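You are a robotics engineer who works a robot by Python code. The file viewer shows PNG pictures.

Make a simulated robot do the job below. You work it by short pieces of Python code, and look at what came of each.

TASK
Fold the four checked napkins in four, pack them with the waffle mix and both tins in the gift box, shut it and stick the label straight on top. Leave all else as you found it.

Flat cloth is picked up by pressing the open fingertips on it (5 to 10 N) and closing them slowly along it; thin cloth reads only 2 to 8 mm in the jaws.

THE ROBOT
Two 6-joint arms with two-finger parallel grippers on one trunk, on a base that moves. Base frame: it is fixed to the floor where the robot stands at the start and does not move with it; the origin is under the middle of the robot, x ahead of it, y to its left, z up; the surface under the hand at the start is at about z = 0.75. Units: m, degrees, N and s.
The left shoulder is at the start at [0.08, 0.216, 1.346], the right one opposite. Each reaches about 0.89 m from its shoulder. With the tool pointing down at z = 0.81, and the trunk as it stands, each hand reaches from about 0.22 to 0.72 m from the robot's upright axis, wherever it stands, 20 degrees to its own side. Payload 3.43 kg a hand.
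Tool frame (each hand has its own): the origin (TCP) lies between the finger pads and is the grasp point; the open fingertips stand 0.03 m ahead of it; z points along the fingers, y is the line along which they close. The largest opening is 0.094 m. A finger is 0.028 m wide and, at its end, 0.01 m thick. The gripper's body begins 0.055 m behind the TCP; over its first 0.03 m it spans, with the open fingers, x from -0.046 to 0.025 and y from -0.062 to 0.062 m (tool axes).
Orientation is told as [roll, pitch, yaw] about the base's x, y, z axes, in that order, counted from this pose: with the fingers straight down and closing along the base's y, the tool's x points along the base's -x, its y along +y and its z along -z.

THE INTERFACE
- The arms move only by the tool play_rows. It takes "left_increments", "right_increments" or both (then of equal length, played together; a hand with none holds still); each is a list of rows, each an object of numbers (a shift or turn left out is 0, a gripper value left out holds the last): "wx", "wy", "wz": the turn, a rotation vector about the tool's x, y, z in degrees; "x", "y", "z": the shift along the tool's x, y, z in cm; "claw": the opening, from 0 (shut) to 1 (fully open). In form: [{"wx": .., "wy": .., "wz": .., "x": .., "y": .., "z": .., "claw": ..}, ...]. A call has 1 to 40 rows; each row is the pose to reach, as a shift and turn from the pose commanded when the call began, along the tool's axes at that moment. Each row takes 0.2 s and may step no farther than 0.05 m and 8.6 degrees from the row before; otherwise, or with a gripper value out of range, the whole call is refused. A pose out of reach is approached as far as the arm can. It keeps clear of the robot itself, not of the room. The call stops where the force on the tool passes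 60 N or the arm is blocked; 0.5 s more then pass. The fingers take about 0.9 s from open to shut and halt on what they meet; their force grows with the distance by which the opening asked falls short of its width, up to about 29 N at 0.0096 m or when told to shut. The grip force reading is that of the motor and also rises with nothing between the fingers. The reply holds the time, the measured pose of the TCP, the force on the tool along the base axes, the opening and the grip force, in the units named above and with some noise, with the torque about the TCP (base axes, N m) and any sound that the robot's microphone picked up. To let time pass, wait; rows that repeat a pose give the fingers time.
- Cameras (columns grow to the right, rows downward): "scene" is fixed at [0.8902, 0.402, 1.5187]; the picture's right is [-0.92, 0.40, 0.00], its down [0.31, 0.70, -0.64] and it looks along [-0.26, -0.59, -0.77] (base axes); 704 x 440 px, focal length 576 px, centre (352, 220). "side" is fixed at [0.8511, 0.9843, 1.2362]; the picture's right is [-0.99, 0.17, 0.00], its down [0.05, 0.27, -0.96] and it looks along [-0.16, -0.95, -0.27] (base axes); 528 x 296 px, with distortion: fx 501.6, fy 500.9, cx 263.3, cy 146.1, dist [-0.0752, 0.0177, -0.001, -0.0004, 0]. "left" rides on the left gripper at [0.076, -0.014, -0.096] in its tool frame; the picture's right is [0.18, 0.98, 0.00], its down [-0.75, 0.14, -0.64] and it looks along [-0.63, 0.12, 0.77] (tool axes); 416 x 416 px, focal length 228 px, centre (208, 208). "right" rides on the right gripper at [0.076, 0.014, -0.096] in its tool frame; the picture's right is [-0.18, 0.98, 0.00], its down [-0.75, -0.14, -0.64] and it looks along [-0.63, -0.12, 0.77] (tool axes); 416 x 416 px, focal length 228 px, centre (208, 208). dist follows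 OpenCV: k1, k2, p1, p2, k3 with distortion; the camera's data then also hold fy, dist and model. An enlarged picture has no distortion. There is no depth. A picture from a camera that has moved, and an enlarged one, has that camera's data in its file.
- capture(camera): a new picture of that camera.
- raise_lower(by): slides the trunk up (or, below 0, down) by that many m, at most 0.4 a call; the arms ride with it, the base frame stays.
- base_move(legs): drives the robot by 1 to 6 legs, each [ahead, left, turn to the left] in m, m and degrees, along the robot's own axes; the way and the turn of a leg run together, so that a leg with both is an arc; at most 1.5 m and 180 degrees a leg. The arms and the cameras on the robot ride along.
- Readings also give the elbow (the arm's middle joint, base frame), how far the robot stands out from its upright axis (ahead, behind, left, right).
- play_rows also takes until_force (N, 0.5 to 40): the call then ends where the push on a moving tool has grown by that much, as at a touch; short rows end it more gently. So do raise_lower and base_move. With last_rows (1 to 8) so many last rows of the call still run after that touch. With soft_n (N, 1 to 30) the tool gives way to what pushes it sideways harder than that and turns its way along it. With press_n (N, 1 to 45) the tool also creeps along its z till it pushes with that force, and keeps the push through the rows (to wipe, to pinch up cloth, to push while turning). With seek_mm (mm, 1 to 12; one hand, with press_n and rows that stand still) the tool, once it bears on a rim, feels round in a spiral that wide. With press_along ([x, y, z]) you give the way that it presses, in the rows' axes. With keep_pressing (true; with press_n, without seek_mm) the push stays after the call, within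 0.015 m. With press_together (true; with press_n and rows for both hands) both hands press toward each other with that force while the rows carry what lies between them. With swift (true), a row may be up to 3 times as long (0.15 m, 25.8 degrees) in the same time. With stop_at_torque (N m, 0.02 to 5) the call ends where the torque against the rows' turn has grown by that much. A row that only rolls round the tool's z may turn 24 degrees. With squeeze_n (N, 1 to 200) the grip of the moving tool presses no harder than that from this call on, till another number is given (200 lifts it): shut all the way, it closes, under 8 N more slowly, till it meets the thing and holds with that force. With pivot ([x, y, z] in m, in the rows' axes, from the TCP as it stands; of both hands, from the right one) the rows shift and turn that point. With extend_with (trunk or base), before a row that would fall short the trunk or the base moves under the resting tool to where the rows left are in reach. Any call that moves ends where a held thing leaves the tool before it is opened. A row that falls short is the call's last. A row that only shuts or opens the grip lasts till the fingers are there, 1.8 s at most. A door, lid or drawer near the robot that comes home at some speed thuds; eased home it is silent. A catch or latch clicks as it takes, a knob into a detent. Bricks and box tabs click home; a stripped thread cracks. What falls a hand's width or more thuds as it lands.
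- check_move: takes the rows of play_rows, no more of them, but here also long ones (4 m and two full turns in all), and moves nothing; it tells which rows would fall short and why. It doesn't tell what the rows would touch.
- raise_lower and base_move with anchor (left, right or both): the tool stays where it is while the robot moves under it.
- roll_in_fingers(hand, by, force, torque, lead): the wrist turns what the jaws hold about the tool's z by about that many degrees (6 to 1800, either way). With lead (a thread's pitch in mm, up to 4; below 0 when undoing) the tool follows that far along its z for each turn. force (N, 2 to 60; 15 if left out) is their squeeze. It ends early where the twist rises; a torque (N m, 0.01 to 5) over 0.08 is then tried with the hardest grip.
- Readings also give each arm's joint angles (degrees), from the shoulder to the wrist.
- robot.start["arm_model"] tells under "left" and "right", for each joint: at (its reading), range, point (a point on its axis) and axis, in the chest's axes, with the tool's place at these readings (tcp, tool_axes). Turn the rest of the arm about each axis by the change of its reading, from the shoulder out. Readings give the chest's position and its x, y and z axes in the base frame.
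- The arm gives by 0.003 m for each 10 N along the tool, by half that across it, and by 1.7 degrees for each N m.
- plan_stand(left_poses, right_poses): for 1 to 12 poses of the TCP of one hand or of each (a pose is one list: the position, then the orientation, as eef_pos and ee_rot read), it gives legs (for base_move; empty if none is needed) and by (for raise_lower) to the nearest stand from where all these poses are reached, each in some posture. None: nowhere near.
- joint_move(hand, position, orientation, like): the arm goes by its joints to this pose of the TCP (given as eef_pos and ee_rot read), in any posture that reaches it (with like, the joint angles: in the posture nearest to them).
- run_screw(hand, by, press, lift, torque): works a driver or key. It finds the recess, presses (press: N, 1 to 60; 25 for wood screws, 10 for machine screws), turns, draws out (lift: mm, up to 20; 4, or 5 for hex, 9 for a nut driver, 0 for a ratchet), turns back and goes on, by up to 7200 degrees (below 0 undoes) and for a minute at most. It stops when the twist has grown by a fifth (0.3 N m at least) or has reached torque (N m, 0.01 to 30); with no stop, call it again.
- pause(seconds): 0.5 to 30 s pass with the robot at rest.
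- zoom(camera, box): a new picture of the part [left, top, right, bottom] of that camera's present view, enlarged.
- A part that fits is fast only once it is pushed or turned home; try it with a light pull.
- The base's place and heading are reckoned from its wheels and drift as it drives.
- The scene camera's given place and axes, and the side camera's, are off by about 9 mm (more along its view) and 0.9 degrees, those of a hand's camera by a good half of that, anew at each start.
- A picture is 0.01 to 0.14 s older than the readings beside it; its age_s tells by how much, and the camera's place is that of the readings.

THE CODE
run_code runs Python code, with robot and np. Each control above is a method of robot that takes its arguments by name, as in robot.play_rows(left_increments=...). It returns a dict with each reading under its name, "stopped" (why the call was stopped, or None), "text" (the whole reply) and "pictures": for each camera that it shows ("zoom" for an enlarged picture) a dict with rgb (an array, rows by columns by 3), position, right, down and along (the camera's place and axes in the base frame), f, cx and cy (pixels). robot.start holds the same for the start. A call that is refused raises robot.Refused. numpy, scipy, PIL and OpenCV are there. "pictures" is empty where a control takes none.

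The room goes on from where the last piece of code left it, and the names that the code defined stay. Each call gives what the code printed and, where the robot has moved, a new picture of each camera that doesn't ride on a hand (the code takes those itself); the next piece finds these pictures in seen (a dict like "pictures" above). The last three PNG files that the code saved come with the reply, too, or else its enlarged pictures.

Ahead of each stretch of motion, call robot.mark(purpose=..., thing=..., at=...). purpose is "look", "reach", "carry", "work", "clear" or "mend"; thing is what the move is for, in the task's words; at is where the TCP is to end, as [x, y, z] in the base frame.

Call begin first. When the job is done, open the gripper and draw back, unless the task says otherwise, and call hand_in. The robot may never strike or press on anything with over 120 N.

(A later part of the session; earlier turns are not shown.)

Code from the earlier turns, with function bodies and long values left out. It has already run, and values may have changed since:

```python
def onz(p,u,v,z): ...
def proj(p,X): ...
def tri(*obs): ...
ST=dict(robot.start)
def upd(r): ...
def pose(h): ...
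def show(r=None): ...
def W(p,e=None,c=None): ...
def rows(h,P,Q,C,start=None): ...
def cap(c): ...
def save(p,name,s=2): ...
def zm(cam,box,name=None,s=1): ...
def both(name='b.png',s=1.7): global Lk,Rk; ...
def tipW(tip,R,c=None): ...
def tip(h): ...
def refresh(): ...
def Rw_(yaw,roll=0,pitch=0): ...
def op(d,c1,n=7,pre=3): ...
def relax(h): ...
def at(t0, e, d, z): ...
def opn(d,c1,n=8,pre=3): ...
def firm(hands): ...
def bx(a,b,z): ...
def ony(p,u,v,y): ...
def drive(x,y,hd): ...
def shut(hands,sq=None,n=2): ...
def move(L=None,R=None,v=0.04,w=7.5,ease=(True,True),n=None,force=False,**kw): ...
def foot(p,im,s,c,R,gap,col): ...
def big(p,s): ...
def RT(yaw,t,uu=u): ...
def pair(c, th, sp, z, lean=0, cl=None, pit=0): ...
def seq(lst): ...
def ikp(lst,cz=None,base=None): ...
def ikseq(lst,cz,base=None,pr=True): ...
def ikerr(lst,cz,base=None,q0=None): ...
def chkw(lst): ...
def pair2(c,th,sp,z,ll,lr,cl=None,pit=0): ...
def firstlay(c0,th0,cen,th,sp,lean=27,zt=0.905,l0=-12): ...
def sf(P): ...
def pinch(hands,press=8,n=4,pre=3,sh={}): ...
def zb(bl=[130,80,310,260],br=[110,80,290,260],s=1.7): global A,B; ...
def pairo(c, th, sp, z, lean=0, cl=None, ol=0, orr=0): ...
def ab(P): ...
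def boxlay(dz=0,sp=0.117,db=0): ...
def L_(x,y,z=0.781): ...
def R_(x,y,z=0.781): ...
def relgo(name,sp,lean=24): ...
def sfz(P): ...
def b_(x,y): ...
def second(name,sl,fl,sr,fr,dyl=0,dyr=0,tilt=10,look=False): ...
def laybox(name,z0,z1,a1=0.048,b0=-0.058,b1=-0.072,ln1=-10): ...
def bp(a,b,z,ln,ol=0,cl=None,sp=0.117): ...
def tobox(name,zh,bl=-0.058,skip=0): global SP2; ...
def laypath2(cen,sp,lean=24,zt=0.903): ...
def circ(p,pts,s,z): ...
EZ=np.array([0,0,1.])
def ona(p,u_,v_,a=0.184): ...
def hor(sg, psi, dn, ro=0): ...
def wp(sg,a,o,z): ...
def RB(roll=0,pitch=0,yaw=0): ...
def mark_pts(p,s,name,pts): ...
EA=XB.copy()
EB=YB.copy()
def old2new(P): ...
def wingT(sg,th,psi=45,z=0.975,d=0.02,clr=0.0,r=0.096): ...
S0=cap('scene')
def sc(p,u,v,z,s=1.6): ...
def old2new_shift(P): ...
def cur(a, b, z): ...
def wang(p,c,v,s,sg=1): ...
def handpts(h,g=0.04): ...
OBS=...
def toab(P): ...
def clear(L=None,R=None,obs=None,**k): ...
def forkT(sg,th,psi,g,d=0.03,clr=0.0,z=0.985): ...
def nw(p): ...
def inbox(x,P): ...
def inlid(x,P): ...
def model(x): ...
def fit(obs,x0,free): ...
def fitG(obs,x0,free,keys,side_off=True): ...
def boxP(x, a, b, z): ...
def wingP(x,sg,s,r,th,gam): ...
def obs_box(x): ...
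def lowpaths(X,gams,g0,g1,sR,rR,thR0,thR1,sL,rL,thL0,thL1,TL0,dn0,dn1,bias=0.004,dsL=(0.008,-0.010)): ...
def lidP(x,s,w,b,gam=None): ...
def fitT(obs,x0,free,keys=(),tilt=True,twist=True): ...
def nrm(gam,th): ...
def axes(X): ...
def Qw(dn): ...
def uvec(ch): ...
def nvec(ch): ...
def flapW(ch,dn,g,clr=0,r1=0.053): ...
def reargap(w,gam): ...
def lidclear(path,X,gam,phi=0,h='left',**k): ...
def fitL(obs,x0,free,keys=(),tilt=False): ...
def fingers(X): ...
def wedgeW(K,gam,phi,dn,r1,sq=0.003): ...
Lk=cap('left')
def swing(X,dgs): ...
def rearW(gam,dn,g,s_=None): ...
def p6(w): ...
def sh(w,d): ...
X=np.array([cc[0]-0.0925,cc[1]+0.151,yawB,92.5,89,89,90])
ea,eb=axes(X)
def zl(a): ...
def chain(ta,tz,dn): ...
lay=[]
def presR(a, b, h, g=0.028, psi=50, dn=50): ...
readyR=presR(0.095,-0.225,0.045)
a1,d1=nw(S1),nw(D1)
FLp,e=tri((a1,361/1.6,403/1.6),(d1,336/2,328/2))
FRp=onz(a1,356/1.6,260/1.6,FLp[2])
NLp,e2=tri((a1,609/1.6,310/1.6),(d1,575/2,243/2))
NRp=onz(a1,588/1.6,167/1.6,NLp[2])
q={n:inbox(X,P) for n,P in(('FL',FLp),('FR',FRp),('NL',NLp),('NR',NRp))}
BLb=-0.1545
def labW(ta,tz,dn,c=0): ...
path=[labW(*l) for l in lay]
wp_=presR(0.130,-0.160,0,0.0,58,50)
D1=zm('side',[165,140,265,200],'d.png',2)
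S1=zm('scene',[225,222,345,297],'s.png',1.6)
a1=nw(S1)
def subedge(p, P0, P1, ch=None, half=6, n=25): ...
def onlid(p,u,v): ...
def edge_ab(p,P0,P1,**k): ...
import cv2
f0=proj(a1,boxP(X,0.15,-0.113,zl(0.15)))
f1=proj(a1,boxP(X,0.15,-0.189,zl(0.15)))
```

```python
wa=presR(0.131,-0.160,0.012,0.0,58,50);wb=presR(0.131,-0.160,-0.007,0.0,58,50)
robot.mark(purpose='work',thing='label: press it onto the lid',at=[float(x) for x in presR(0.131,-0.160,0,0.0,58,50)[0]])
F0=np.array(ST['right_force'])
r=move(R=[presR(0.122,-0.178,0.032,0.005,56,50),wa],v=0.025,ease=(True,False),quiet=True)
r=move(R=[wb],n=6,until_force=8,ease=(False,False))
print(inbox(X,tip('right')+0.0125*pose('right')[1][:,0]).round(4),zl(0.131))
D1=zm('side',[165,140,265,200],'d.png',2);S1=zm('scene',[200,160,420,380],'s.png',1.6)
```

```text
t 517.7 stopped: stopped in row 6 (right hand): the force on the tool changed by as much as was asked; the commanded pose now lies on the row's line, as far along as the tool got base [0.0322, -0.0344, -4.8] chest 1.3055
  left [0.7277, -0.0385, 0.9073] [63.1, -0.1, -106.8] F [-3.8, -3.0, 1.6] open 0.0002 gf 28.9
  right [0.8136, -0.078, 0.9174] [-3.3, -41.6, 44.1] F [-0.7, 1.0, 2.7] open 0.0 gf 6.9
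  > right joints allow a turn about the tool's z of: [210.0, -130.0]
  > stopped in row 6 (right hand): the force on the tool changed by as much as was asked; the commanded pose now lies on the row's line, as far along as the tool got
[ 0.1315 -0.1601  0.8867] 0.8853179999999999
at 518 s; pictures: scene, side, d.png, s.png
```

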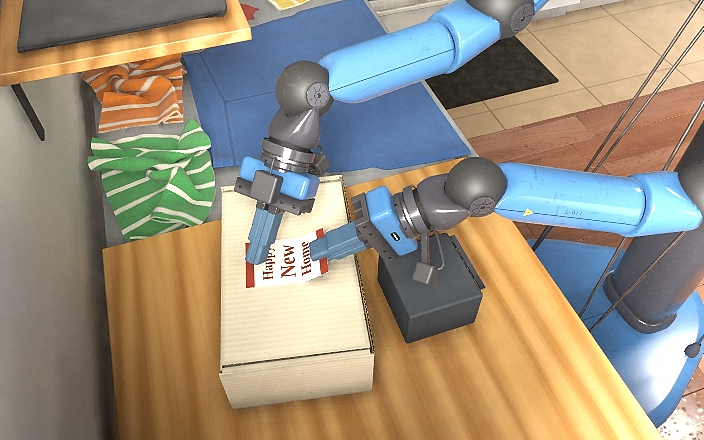

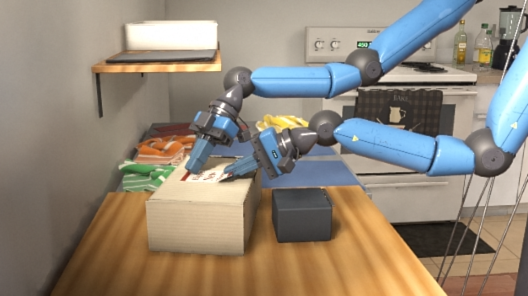

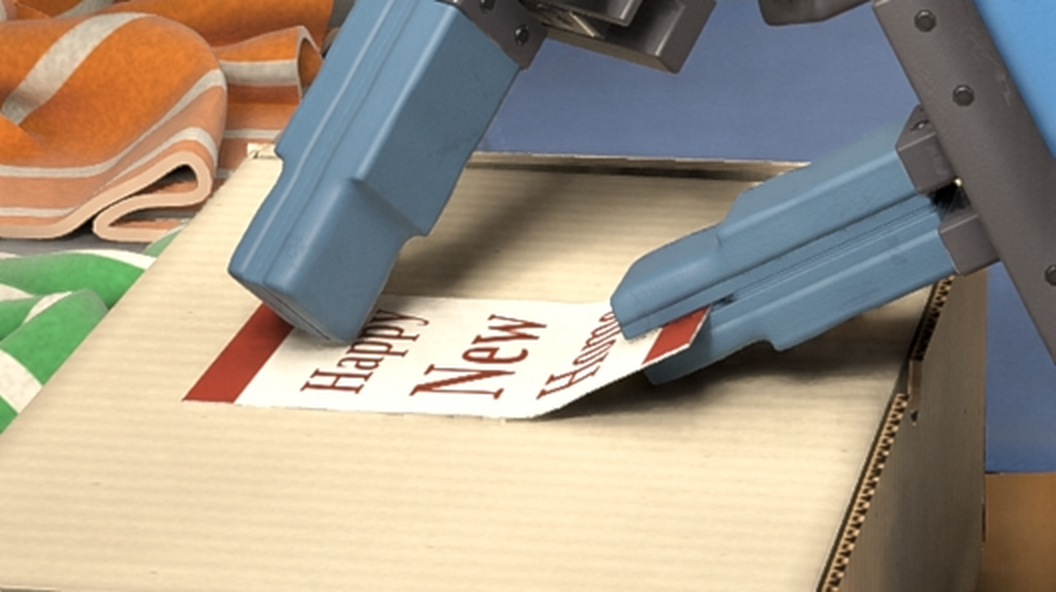

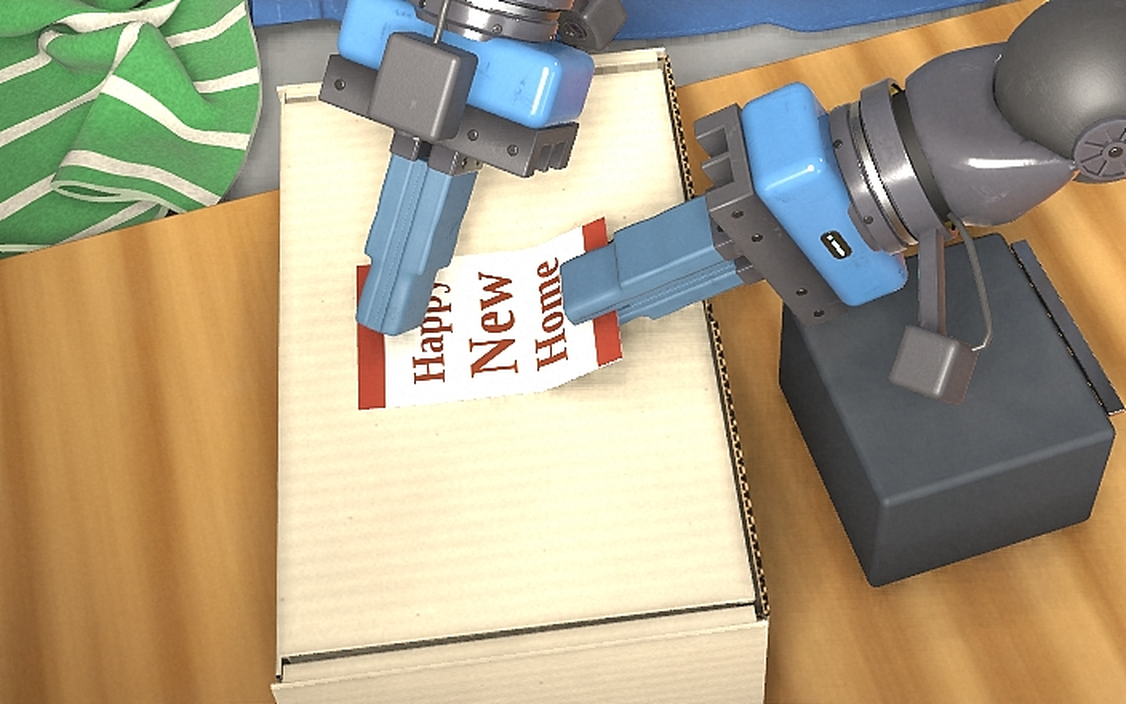

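```python
p,Q=pose('left');pr,Qr=pose('right');g=0.012
robot.mark(purpose='clear',thing='label',at=[float(x) for x in p-0.045*Q[:,2]])
r=move(L=[W(p+0.0045*Q[:,1],Q,g/0.094)],R=[W(pr-0.003*EZ,Qr)],n=3,ease=(False,False),hold=1)
r=move(L=[W(p+0.0045*Q[:,1]-0.022*Q[:,2],Q),W(p+0.012*Q[:,1]-0.05*Q[:,2]+0.012*eb,Q)],v=0.012)
D1=zm('side',[165,140,265,200],'d.png',2);S1=zm('scene',[200,160,420,380],'s.png',1.6);both('b.png')
```

```text
t 519.4 stopped: None base [0.0322, -0.0344, -4.8] chest 1.3055
  left [0.731, -0.0389, 0.9109] [63.2, -0.1, -106.8] F [-4.1, -2.2, 1.1] open 0.0125 gf 0.1
  right [0.8127, -0.0777, 0.9164] [-3.4, -41.7, 44.2] F [-1.4, 0.8, 6.9] open 0.0 gf 7.1
  > left joints allow a turn about the tool's z of: [90.0, -250.0]
  > right joints allow a turn about the tool's z of: [210.0, -130.0]
t 520.8 stopped: None base [0.0322, -0.0344, -4.8] chest 1.3055
  left [0.6935, -0.0156, 0.9404] [63.2, -0.1, -106.9] F [-4.6, -3.3, 1.4] open 0.0125 gf 0.1
  right [0.8127, -0.0777, 0.9163] [-3.4, -41.7, 44.2] F [-1.6, 0.8, 6.5] open 0.0 gf 6.8
  > left joints allow a turn about the tool's z of: [80.0, -260.0]
at 521 s; pictures: scene, side, d.png, s.png, b.png
```

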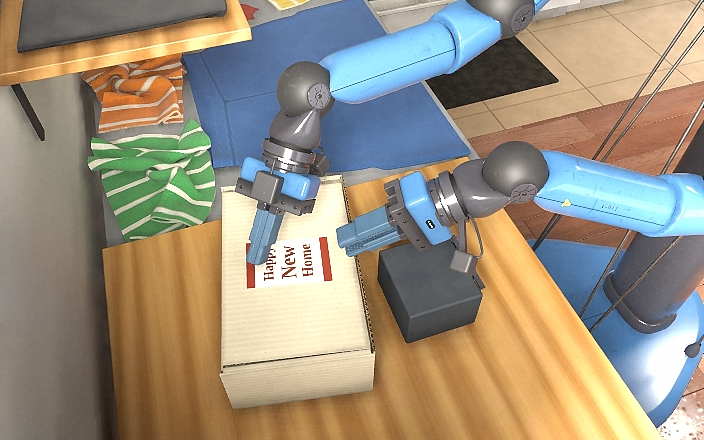

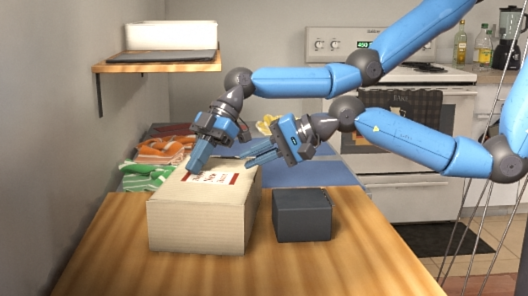

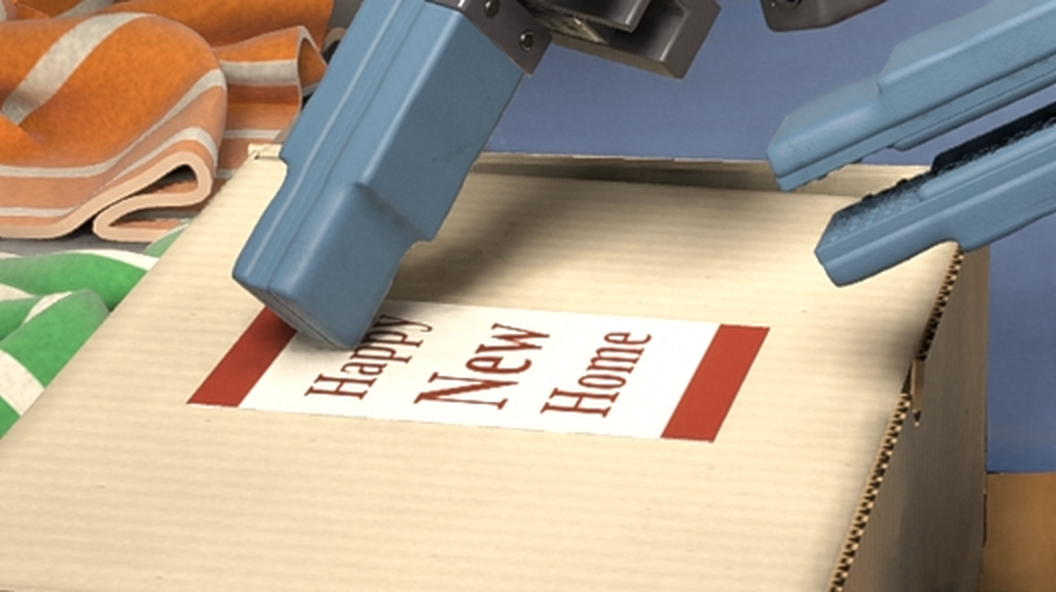

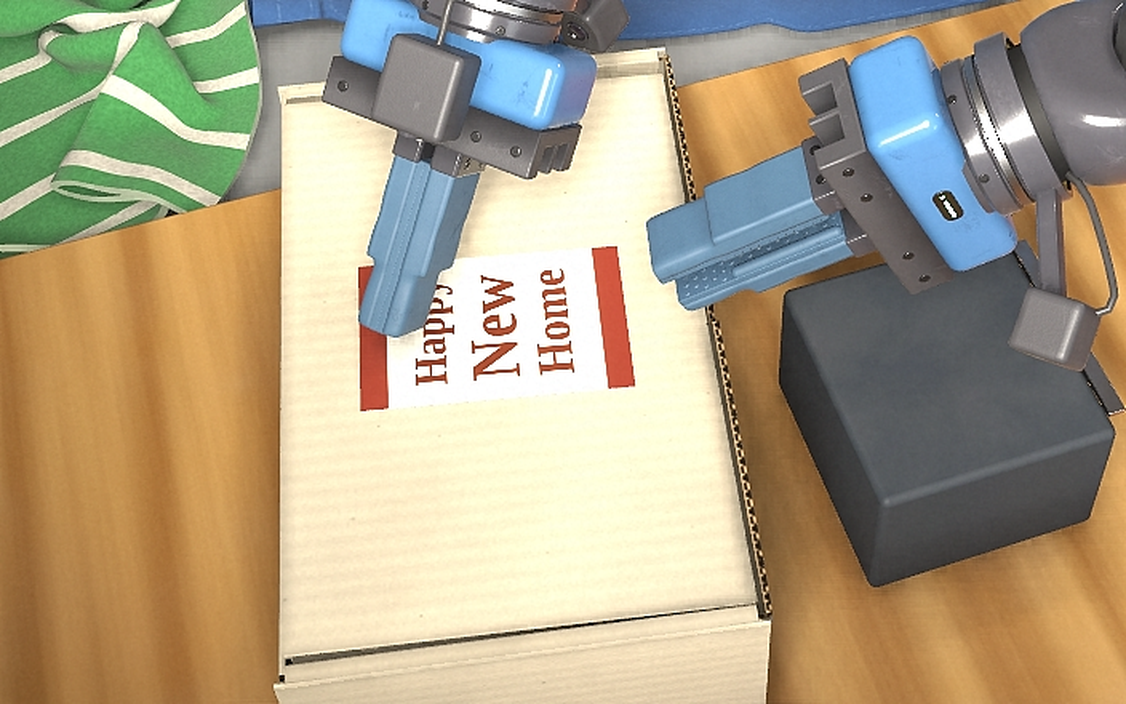

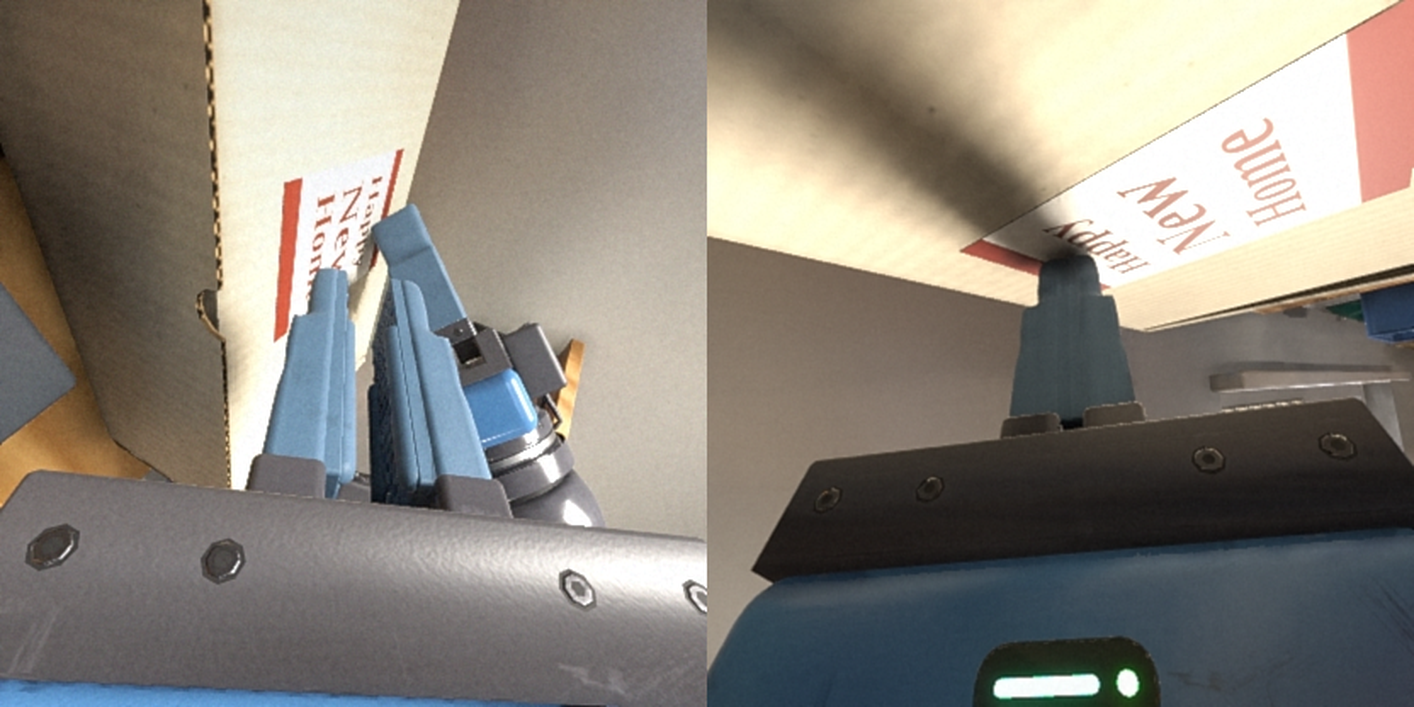

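```python
a1,d1=nw(S1),nw(D1)
for nm,sv,dv,hv in(('NL',(634,386),(713,441),(302,179)),('NR',(616,246),(769,328),(274,341)),('FL',(361,411),(188,404),(403,149))):
    P,e=tri((a1,sv[0]/1.6,sv[1]/1.6),(d1,dv[0]/2,dv[1]/2));P2,e2=tri((a1,sv[0]/1.6,sv[1]/1.6),(d1,dv[0]/2,dv[1]/2),(Lk,hv[0]/1.7,hv[1]/1.7));print(nm,inbox(X,P).round(4),e,inbox(X,P2).round(4),e2)
D2=zm('side',[205,145,275,215],'d.png',2.2);S2=zm('scene',[300,165,380,215],'s.png',1.4);A=zm('left',[90,140,170,220],'l.png',1.6)
```

```text
NL [ 0.0366 -0.114   0.8819] [0.0007, 0.0007] [ 0.0372 -0.1124  0.8852] [0.0008, 0.0028, 0.0033]
NR [ 0.0362 -0.1892  0.8818] [0.0004, 0.0004] [ 0.0362 -0.1896  0.8817] [0.0005, 0.0003, 0.0003]
FL [ 0.1491 -0.1146  0.8859] [0.0005, 0.0005] [ 0.1496 -0.1171  0.8844] [0.0015, 0.0006, 0.0011]
at 521 s; pictures: d.png, s.png, l.png
```

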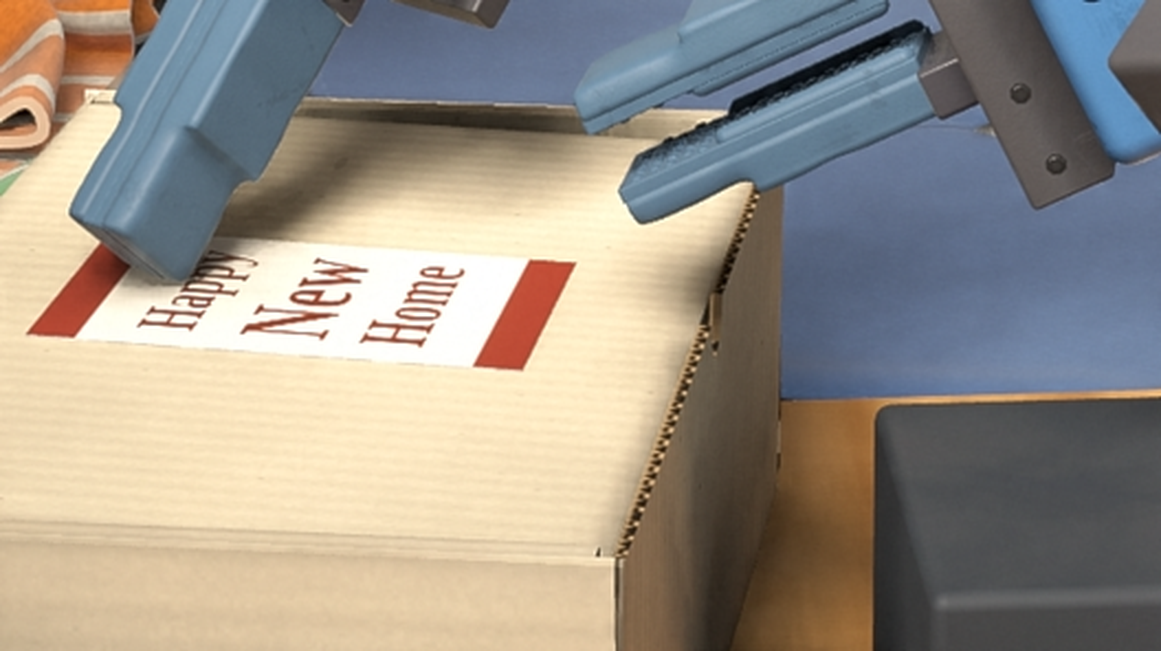

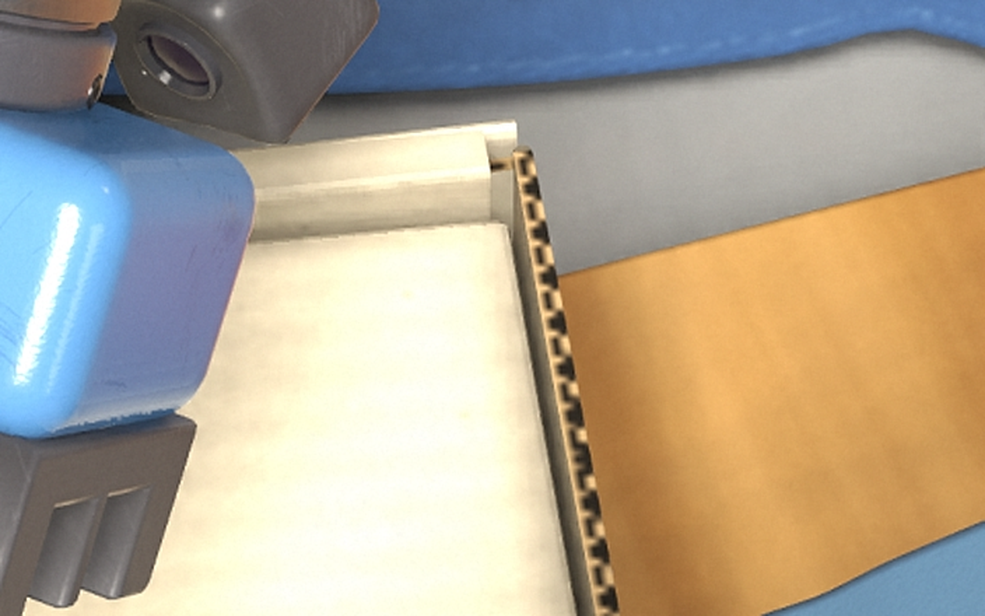

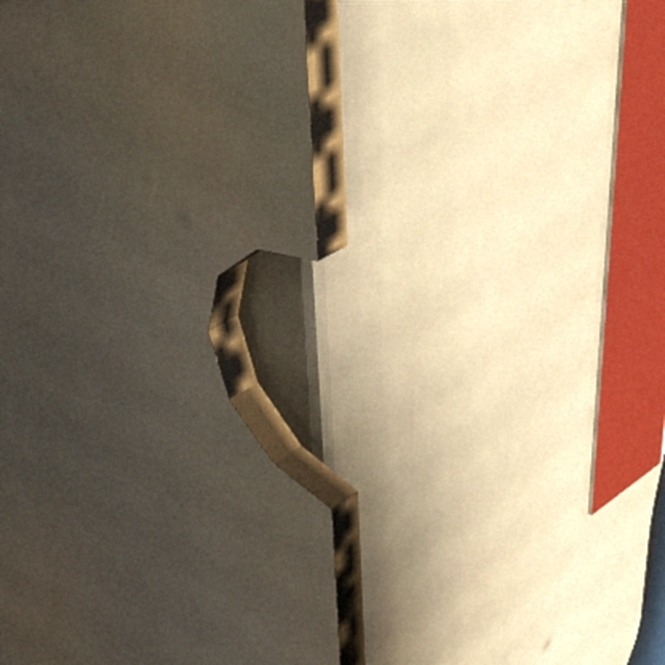

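```python
Ql=hor(1,-X[2]+38,48,0)
def rimW(h): # lower finger's outer tip edge over the left rim
    return tipW(boxP(X,0.085,-0.008,0.886+h)+0.010*Ql[:,1],Ql,0)
p,Q=pose('left')
path=[tipW(boxP(X,0.035,-0.06,0.935),hor(1,-X[2]+20,38,0),0.05),rimW(0.010)]
print(ikerr([[w,None] for w in path+[rimW(-0.003)]],1.3055))
clear(L=path,R=[W(None)]*2,obs={'disp':OBS['disp']},v=0.03)
for w in(presR(0.048,-0.151,0,0,58,50),presR(0.05,-0.151,0,0.04,25,50),presR(0.137,-0.151,0,0.04,25,50)):
    print(ikerr([[None,w]],1.3055),end=' ');clear(L=[rimW(0)],R=[w],obs={'disp':OBS['disp'],'shelf':OBS['shelf']},start={'left':rimW(0)[:2],'right':w[:2]})
robot.mark(purpose='reach',thing='gift box: steady it at the left rim',at=[float(x) for x in rimW(0)[0]])
r=move(L=path,v=0.03,quiet=True)
p,Q=pose('left');r=upd(robot.play_rows(left_increments=rows('left',[p-0.004*EZ,p-0.007*EZ]+[p-0.007*EZ]*5,[Q]*7,[0]*7),press_n=12,press_along=[float(x) for x in Q.T@-EZ],keep_pressing=True));show(r)
print(inbox(X,tip('left')-0.010*Q[:,1]).round(4))
S1=zm('scene',[200,160,440,420],'s.png',1.6)
```

```text
[[(91, -69, -123, 0.0)], [(51, -74, -150, 0.0)], [(49, -72, -151, 0.0)]]
8 rows {'hands': 0.035}
[[(69, -66, -31, 0.0)]] 2 rows {'hands': 0.085}
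[[(72, -63, 12, 0.0)]] 4 rows {'hands': 0.054}
[[(44, -50, 9, 0.0)]] 4 rows {'hands': 0.069}
t 524.4 stopped: None base [0.0322, -0.0344, -4.8] chest 1.3055
  left [0.8118, 0.0971, 0.9131] [42.4, 0.1, -144.1] F [-3.3, -2.2, 12.3] open 0.0 gf 0.3
  right [0.8106, -0.078, 0.9162] [-3.4, -41.7, 44.2] F [0.7, 1.6, 2.9] open 0.0 gf 7.0
  > left joints allow a turn about the tool's z of: [20.0, -320.0]
[ 0.085  -0.0083  0.8843]
at 524 s; pictures: scene, side, s.png
```

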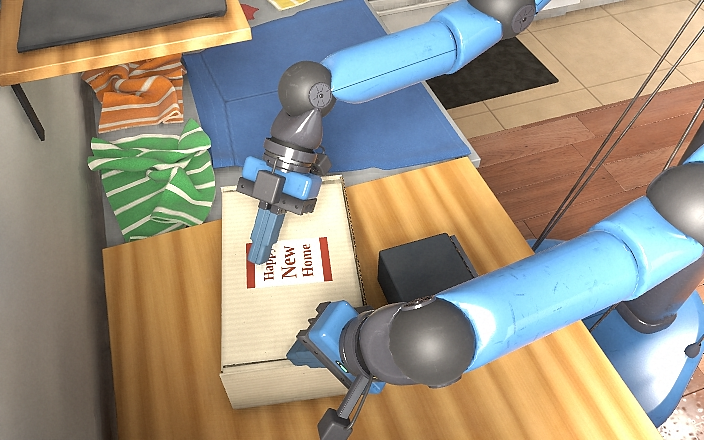

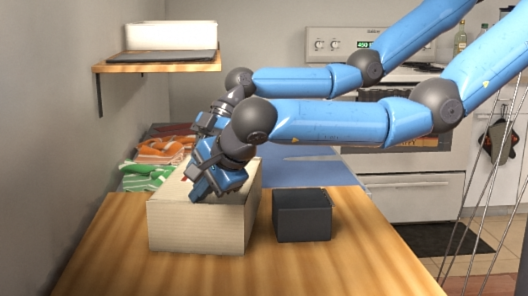

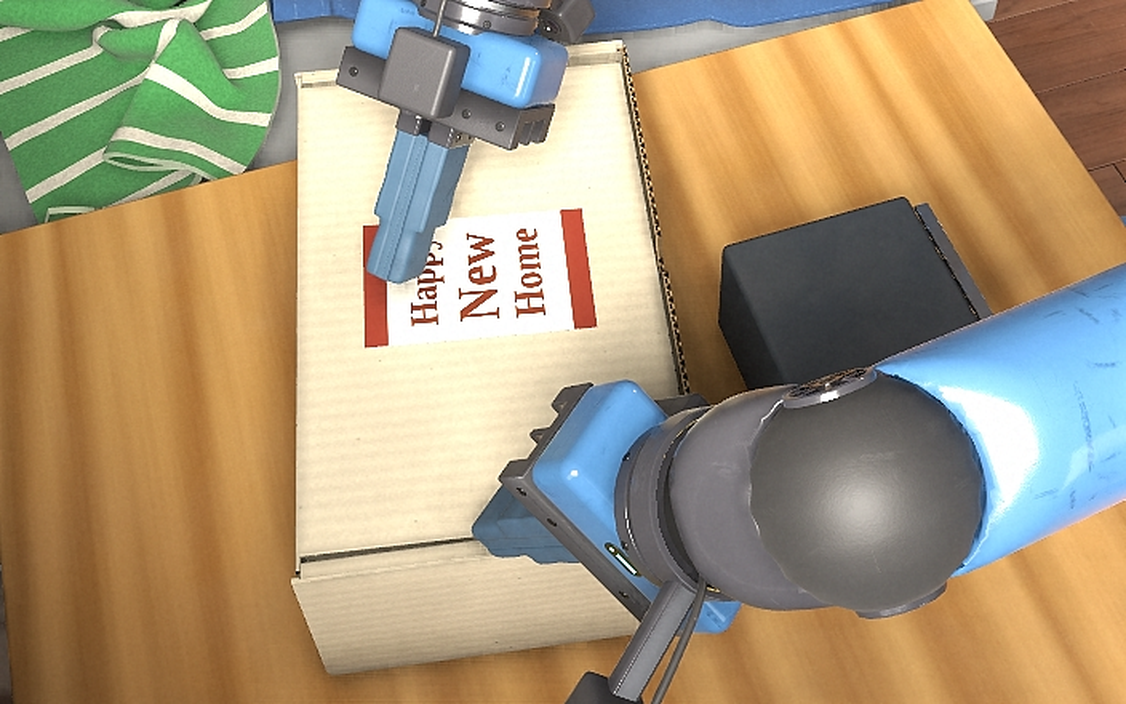

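```python
pr,Qr=pose('right');c0=inbox(X,tip('right')+0.0125*Qr[:,0]);print(c0.round(4))
def along(pr,da,db=0,dz=0): return pr+da*ea+db*eb+(0.04*da+dz)*EZ
robot.mark(purpose='work',thing='label: smooth it down',at=[float(x) for x in along(pr,-0.083,0.008)])
r=move(R=[W(along(pr,-0.002,0,-0.003),Qr),W(along(pr,-0.038,0.006,-0.003),Qr)],v=[0.003,0.009],hold=2)
print(inbox(X,tip('right')+0.0125*pose('right')[1][:,0]).round(4))
S1=zm('scene',[200,160,420,380],'s.png',1.6);Rk=cap('right');save(Rk,'r.png',1.7)
```

```text
[ 0.1287 -0.1609  0.8855]
t 526.3 stopped: None base [0.0322, -0.0344, -4.8] chest 1.3055
  left [0.8115, 0.0973, 0.9132] [42.3, 0.2, -144.1] F [-3.6, -1.0, 11.7] open 0.0 gf 0.2
  right [0.7767, -0.0633, 0.9145] [-4.0, -42.0, 44.4] F [2.7, -0.7, 8.1] open 0.0 gf 6.7
  > right joints allow a turn about the tool's z of: [200.0, -130.0]
[ 0.0923 -0.156   0.8839]
at 526 s; pictures: scene, side, s.png, r.png
```

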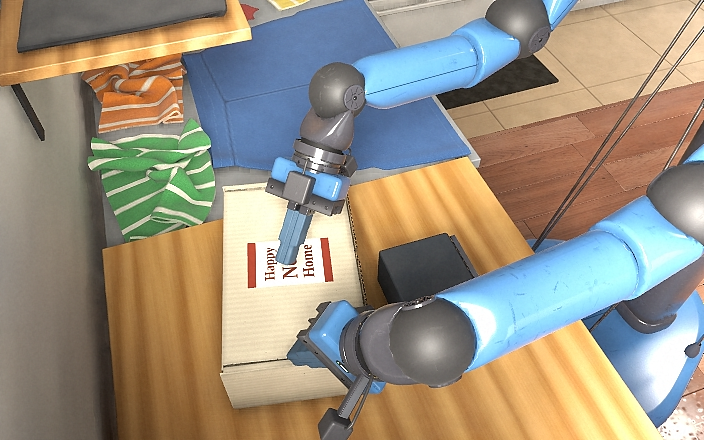

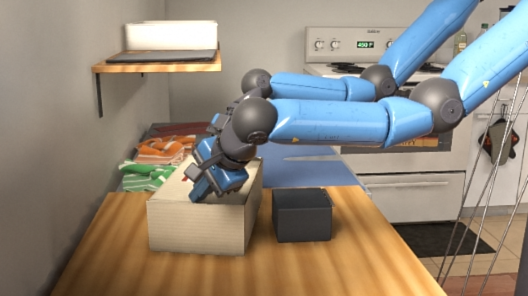

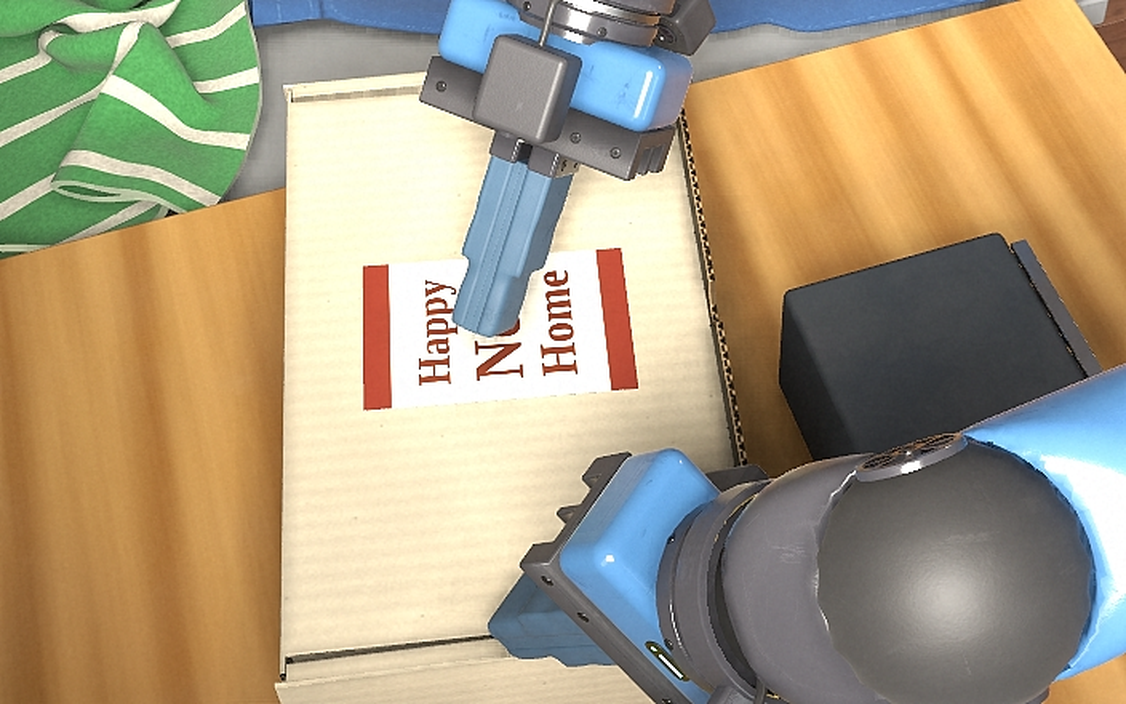

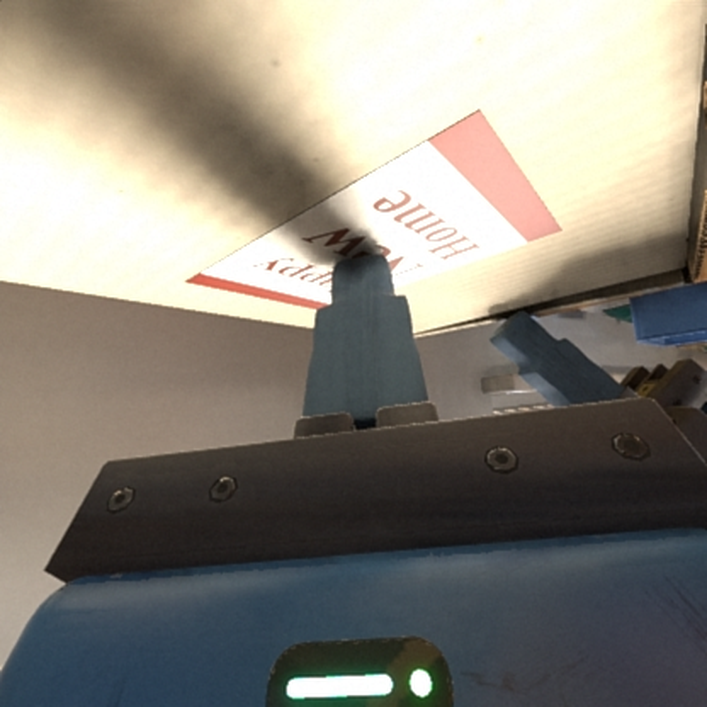

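```python
pr,Qr=pose('right')
r=move(R=[W(along(pr,-0.044,0.004,-0.0005),Qr)],v=0.009,hold=2)
print(inbox(X,tip('right')+0.0125*pose('right')[1][:,0]).round(4))
pr,Qr=pose('right')
w2=presR(0.138,-0.1515,0.014,0.040,25,50)
robot.mark(purpose='work',thing='label: smooth its sides down',at=[float(x) for x in presR(0.05,-0.1515,0,0.04,25,50)[0]])
r=move(R=[W(pr+0.018*EZ+0.004*ea,Qr,0.1),presR(0.10,-0.152,0.022,0.034,38,50),w2],v=[0.015,0.03,0.025])
p,Q=pose('right');t=tip('right')+0.0125*Q[:,0];g=ST['right_opening']
print([inbox(X,t+s_*(g/2+0.005)*Q[:,1]).round(4) for s_ in(1,-1)])
S1=zm('scene',[200,160,420,380],'s.png',1.6);Rk=cap('right');save(Rk,'r.png',1.7)
```

```text
t 528.2 stopped: None base [0.0322, -0.0344, -4.8] chest 1.3056
  left [0.8115, 0.0973, 0.9132] [42.3, 0.1, -144.1] F [-4.3, -1.1, 11.9] open 0.0 gf 0.4
  right [0.736, -0.0469, 0.9128] [-3.9, -42.1, 44.4] F [2.8, -1.0, 8.2] open 0.0 gf 7.0
  > right joints allow a turn about the tool's z of: [200.0, -140.0]
[ 0.0487 -0.1514  0.8822]
t 530.7 stopped: None base [0.0322, -0.0344, -4.8] chest 1.3055
  left [0.8115, 0.0974, 0.9131] [42.3, 0.0, -144.1] F [-5.2, -1.5, 12.4] open 0.0 gf 0.1
  right [0.8206, -0.0657, 0.9239] [-1.3, -41.6, 10.2] F [-0.2, 1.5, 1.8] open 0.0386 gf 0.0
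  > right joints allow a turn about the tool's z of: [160.0, -180.0]
[array([ 0.1275, -0.1286,  0.8928]), array([ 0.1482, -0.1725,  0.8936])]
at 531 s; pictures: scene, side, s.png, r.png
```

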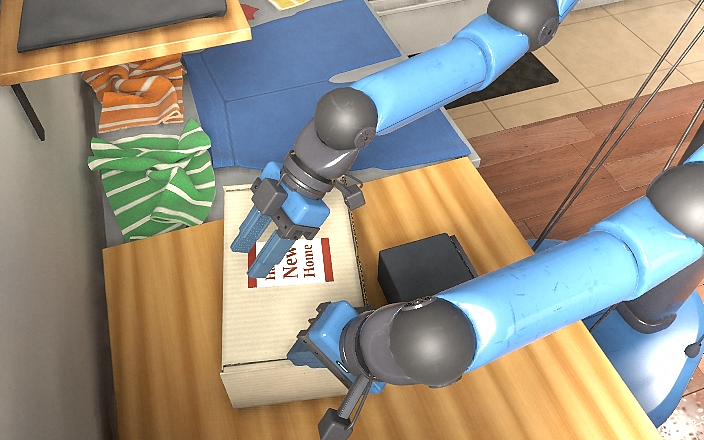

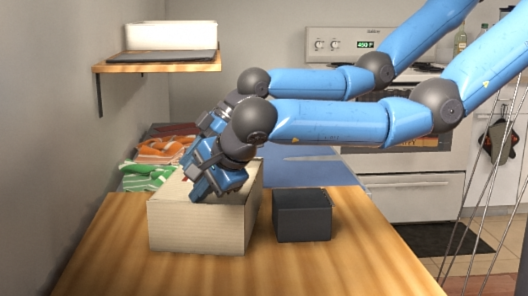

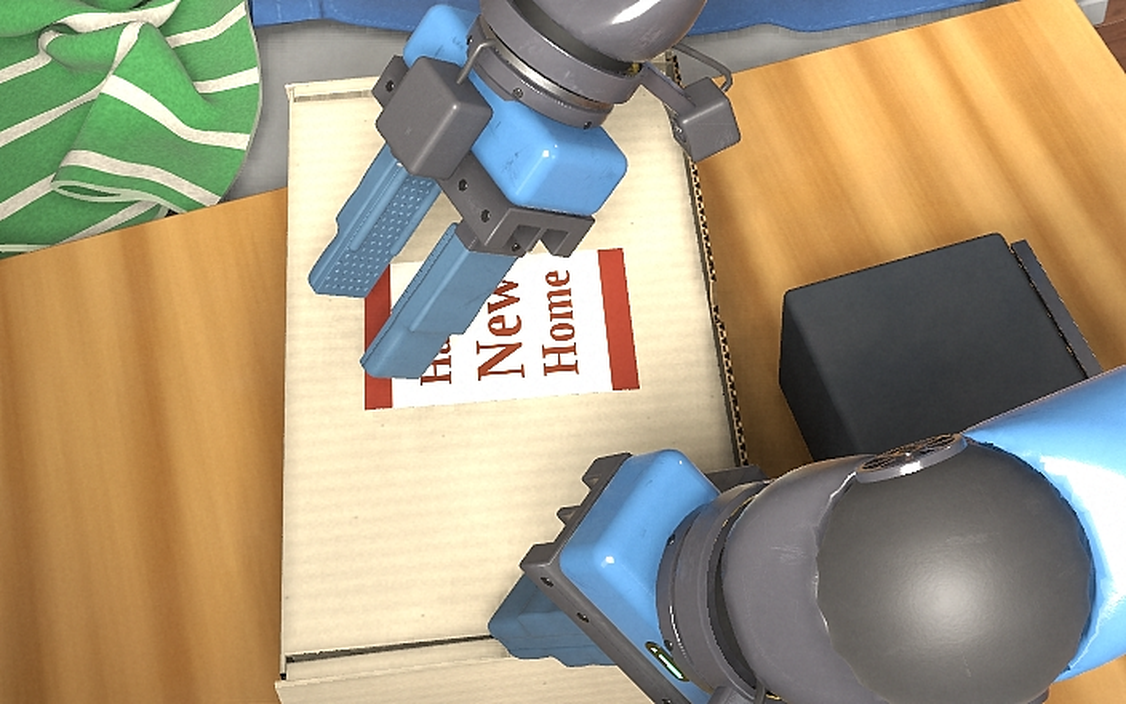

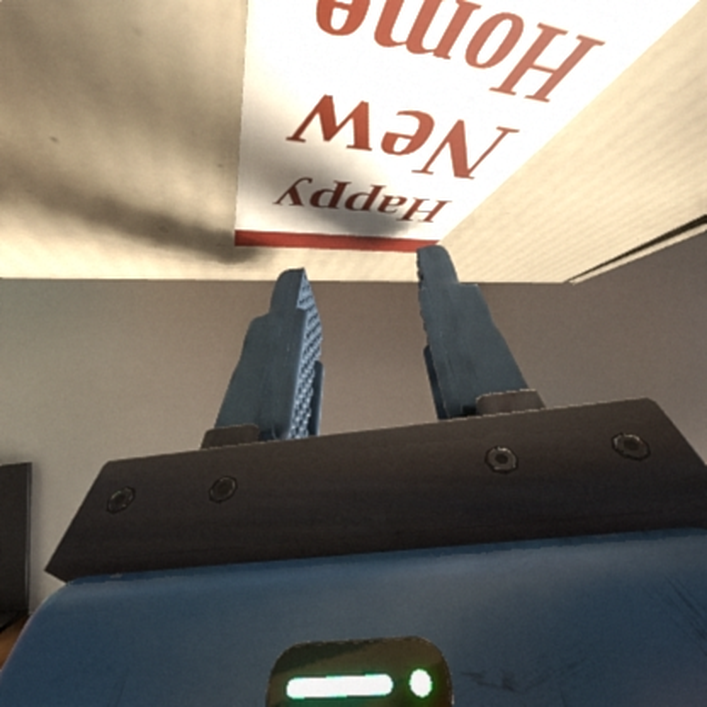

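```python
pr,Qr=pose('right')
r=move(R=[W(along(pr,-0.005,0,-0.0075),Qr),W(along(pr,-0.006,0,-0.0135),Qr),W(along(pr,-0.090,0,-0.0135),Qr)],v=[0.006,0.003,0.011],hold=1)
p,Q=pose('right');t=tip('right')+0.0125*Q[:,0];g=ST['right_opening']
print([inbox(X,t+s_*(g/2+0.005)*Q[:,1]).round(4) for s_ in(1,-1)])
S1=zm('scene',[200,160,420,380],'s.png',1.6);both('b.png')
```

```text
t 533.5 stopped: None base [0.0322, -0.0344, -4.8] chest 1.3055
  left [0.8106, 0.0974, 0.9132] [42.3, 0.0, -144.2] F [-6.1, -0.5, 10.9] open 0.0 gf 0.1
  right [0.7372, -0.0411, 0.9135] [-1.6, -43.0, 10.2] F [5.1, 1.5, 12.5] open 0.0413 gf 1.0
  > right joints allow a turn about the tool's z of: [160.0, -180.0]
[array([ 0.0408, -0.1263,  0.8825]), array([ 0.0625, -0.1728,  0.8836])]
at 534 s; pictures: scene, side, s.png, b.png
```

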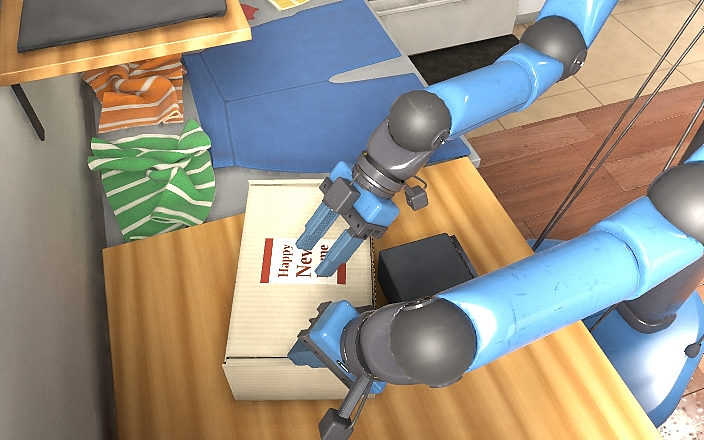

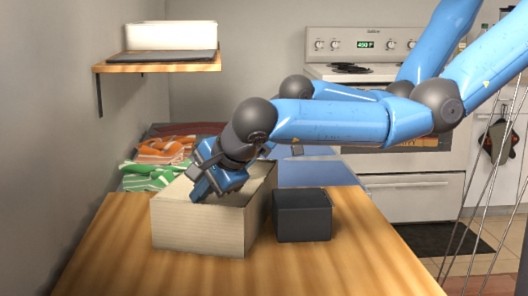

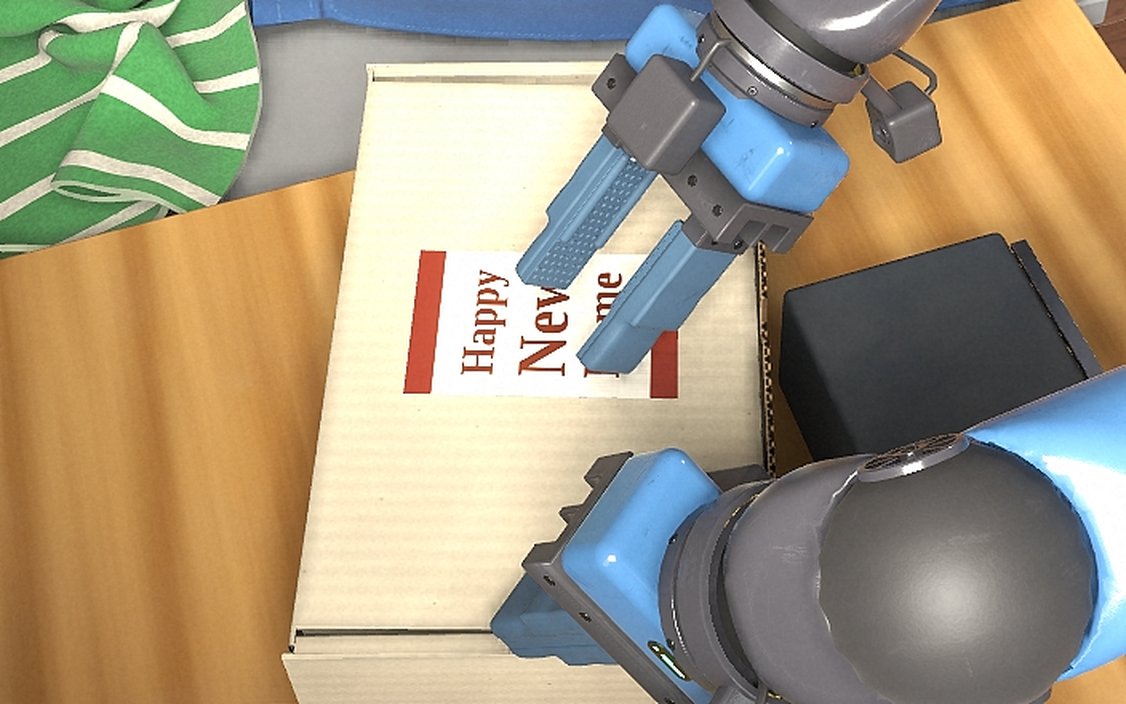

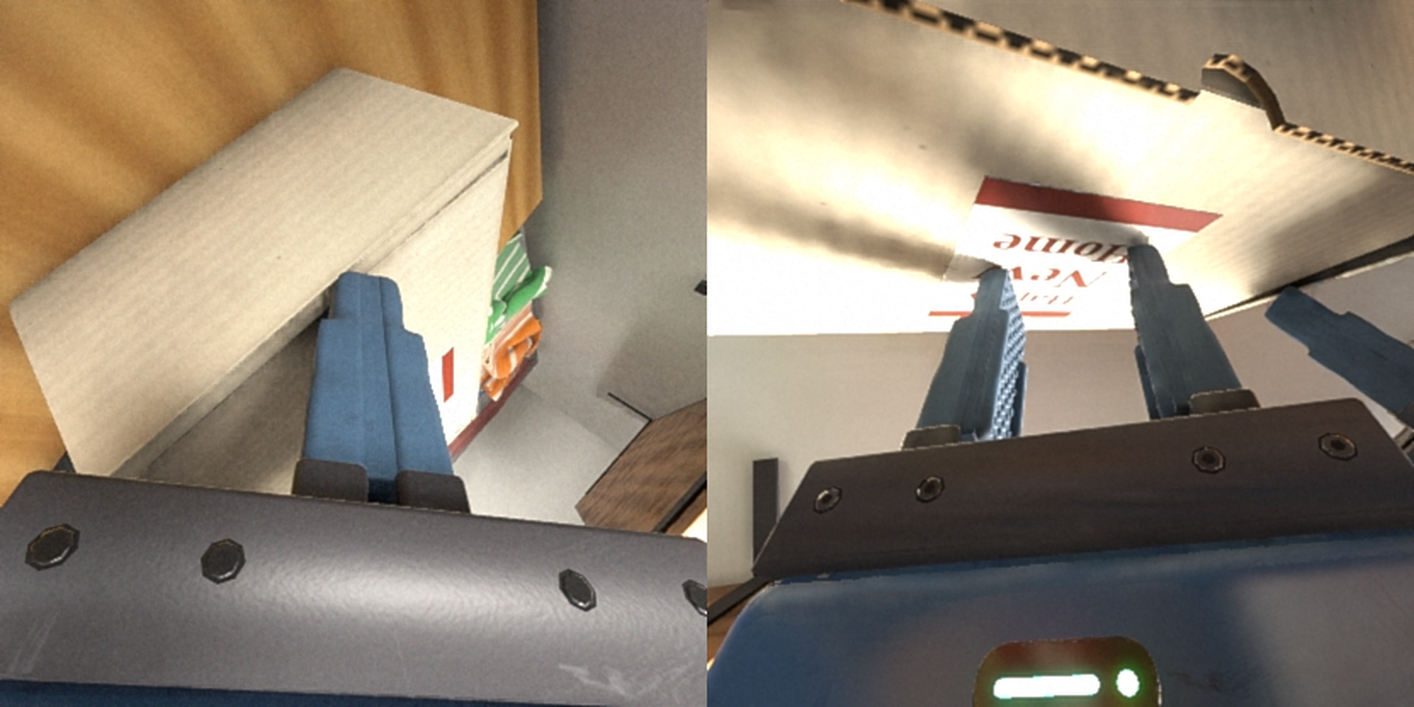

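```python
a1=nw(S1)
BRp=onz(a1,367/1.6,64/1.6,0.886);BLp=onz(a1,283/1.6,655/1.6,0.886);d=BLp-BRp;yw=np.degrees(np.arctan2(-d@EA,d@EB));print('yaw',yw,ab(BRp),ab(BLp))
e_a=np.cos(np.radians(yw))*EA+np.sin(np.radians(yw))*EB;Cn=(BRp+BLp)/2-0.0923*e_a;print('centre',ab(Cn),'start centre (0.0925,-0.151)')
Dn=nw(zm('scene',[340,215,450,290],'s.png',1.4));D2=zm('side',[230,150,345,265],'d.png',2)
dc=onz(a1,784/1.6,294/1.6,0.851);print('dispenser back right corner',ab(dc),'gap',-((dc-Cn)@e_a)-0.0923)
c=cap('scene')
def patch(p,u0,v0,u1,v1): return p['rgb'][v0:v1,u0:u1].astype(np.float32).mean(2)
print('dispenser shift px',cv2.phaseCorrelate(patch(S0,372,228,404,272),patch(c,372,228,404,272)))
```

```text
yaw -18.495405799590795 (0.121, -0.2902, 0.886) (0.2181, 0.0002, 0.886)
centre (0.082, -0.1157, 0.886) start centre (0.0925,-0.151)
dispenser back right corner (-0.0284, -0.1194, 0.851) gap 0.011298720053544292
dispenser shift px ((0.5690247738041858, 0.8128555068818102), 0.6421700980928209)
at 534 s; pictures: s.png, d.png
```

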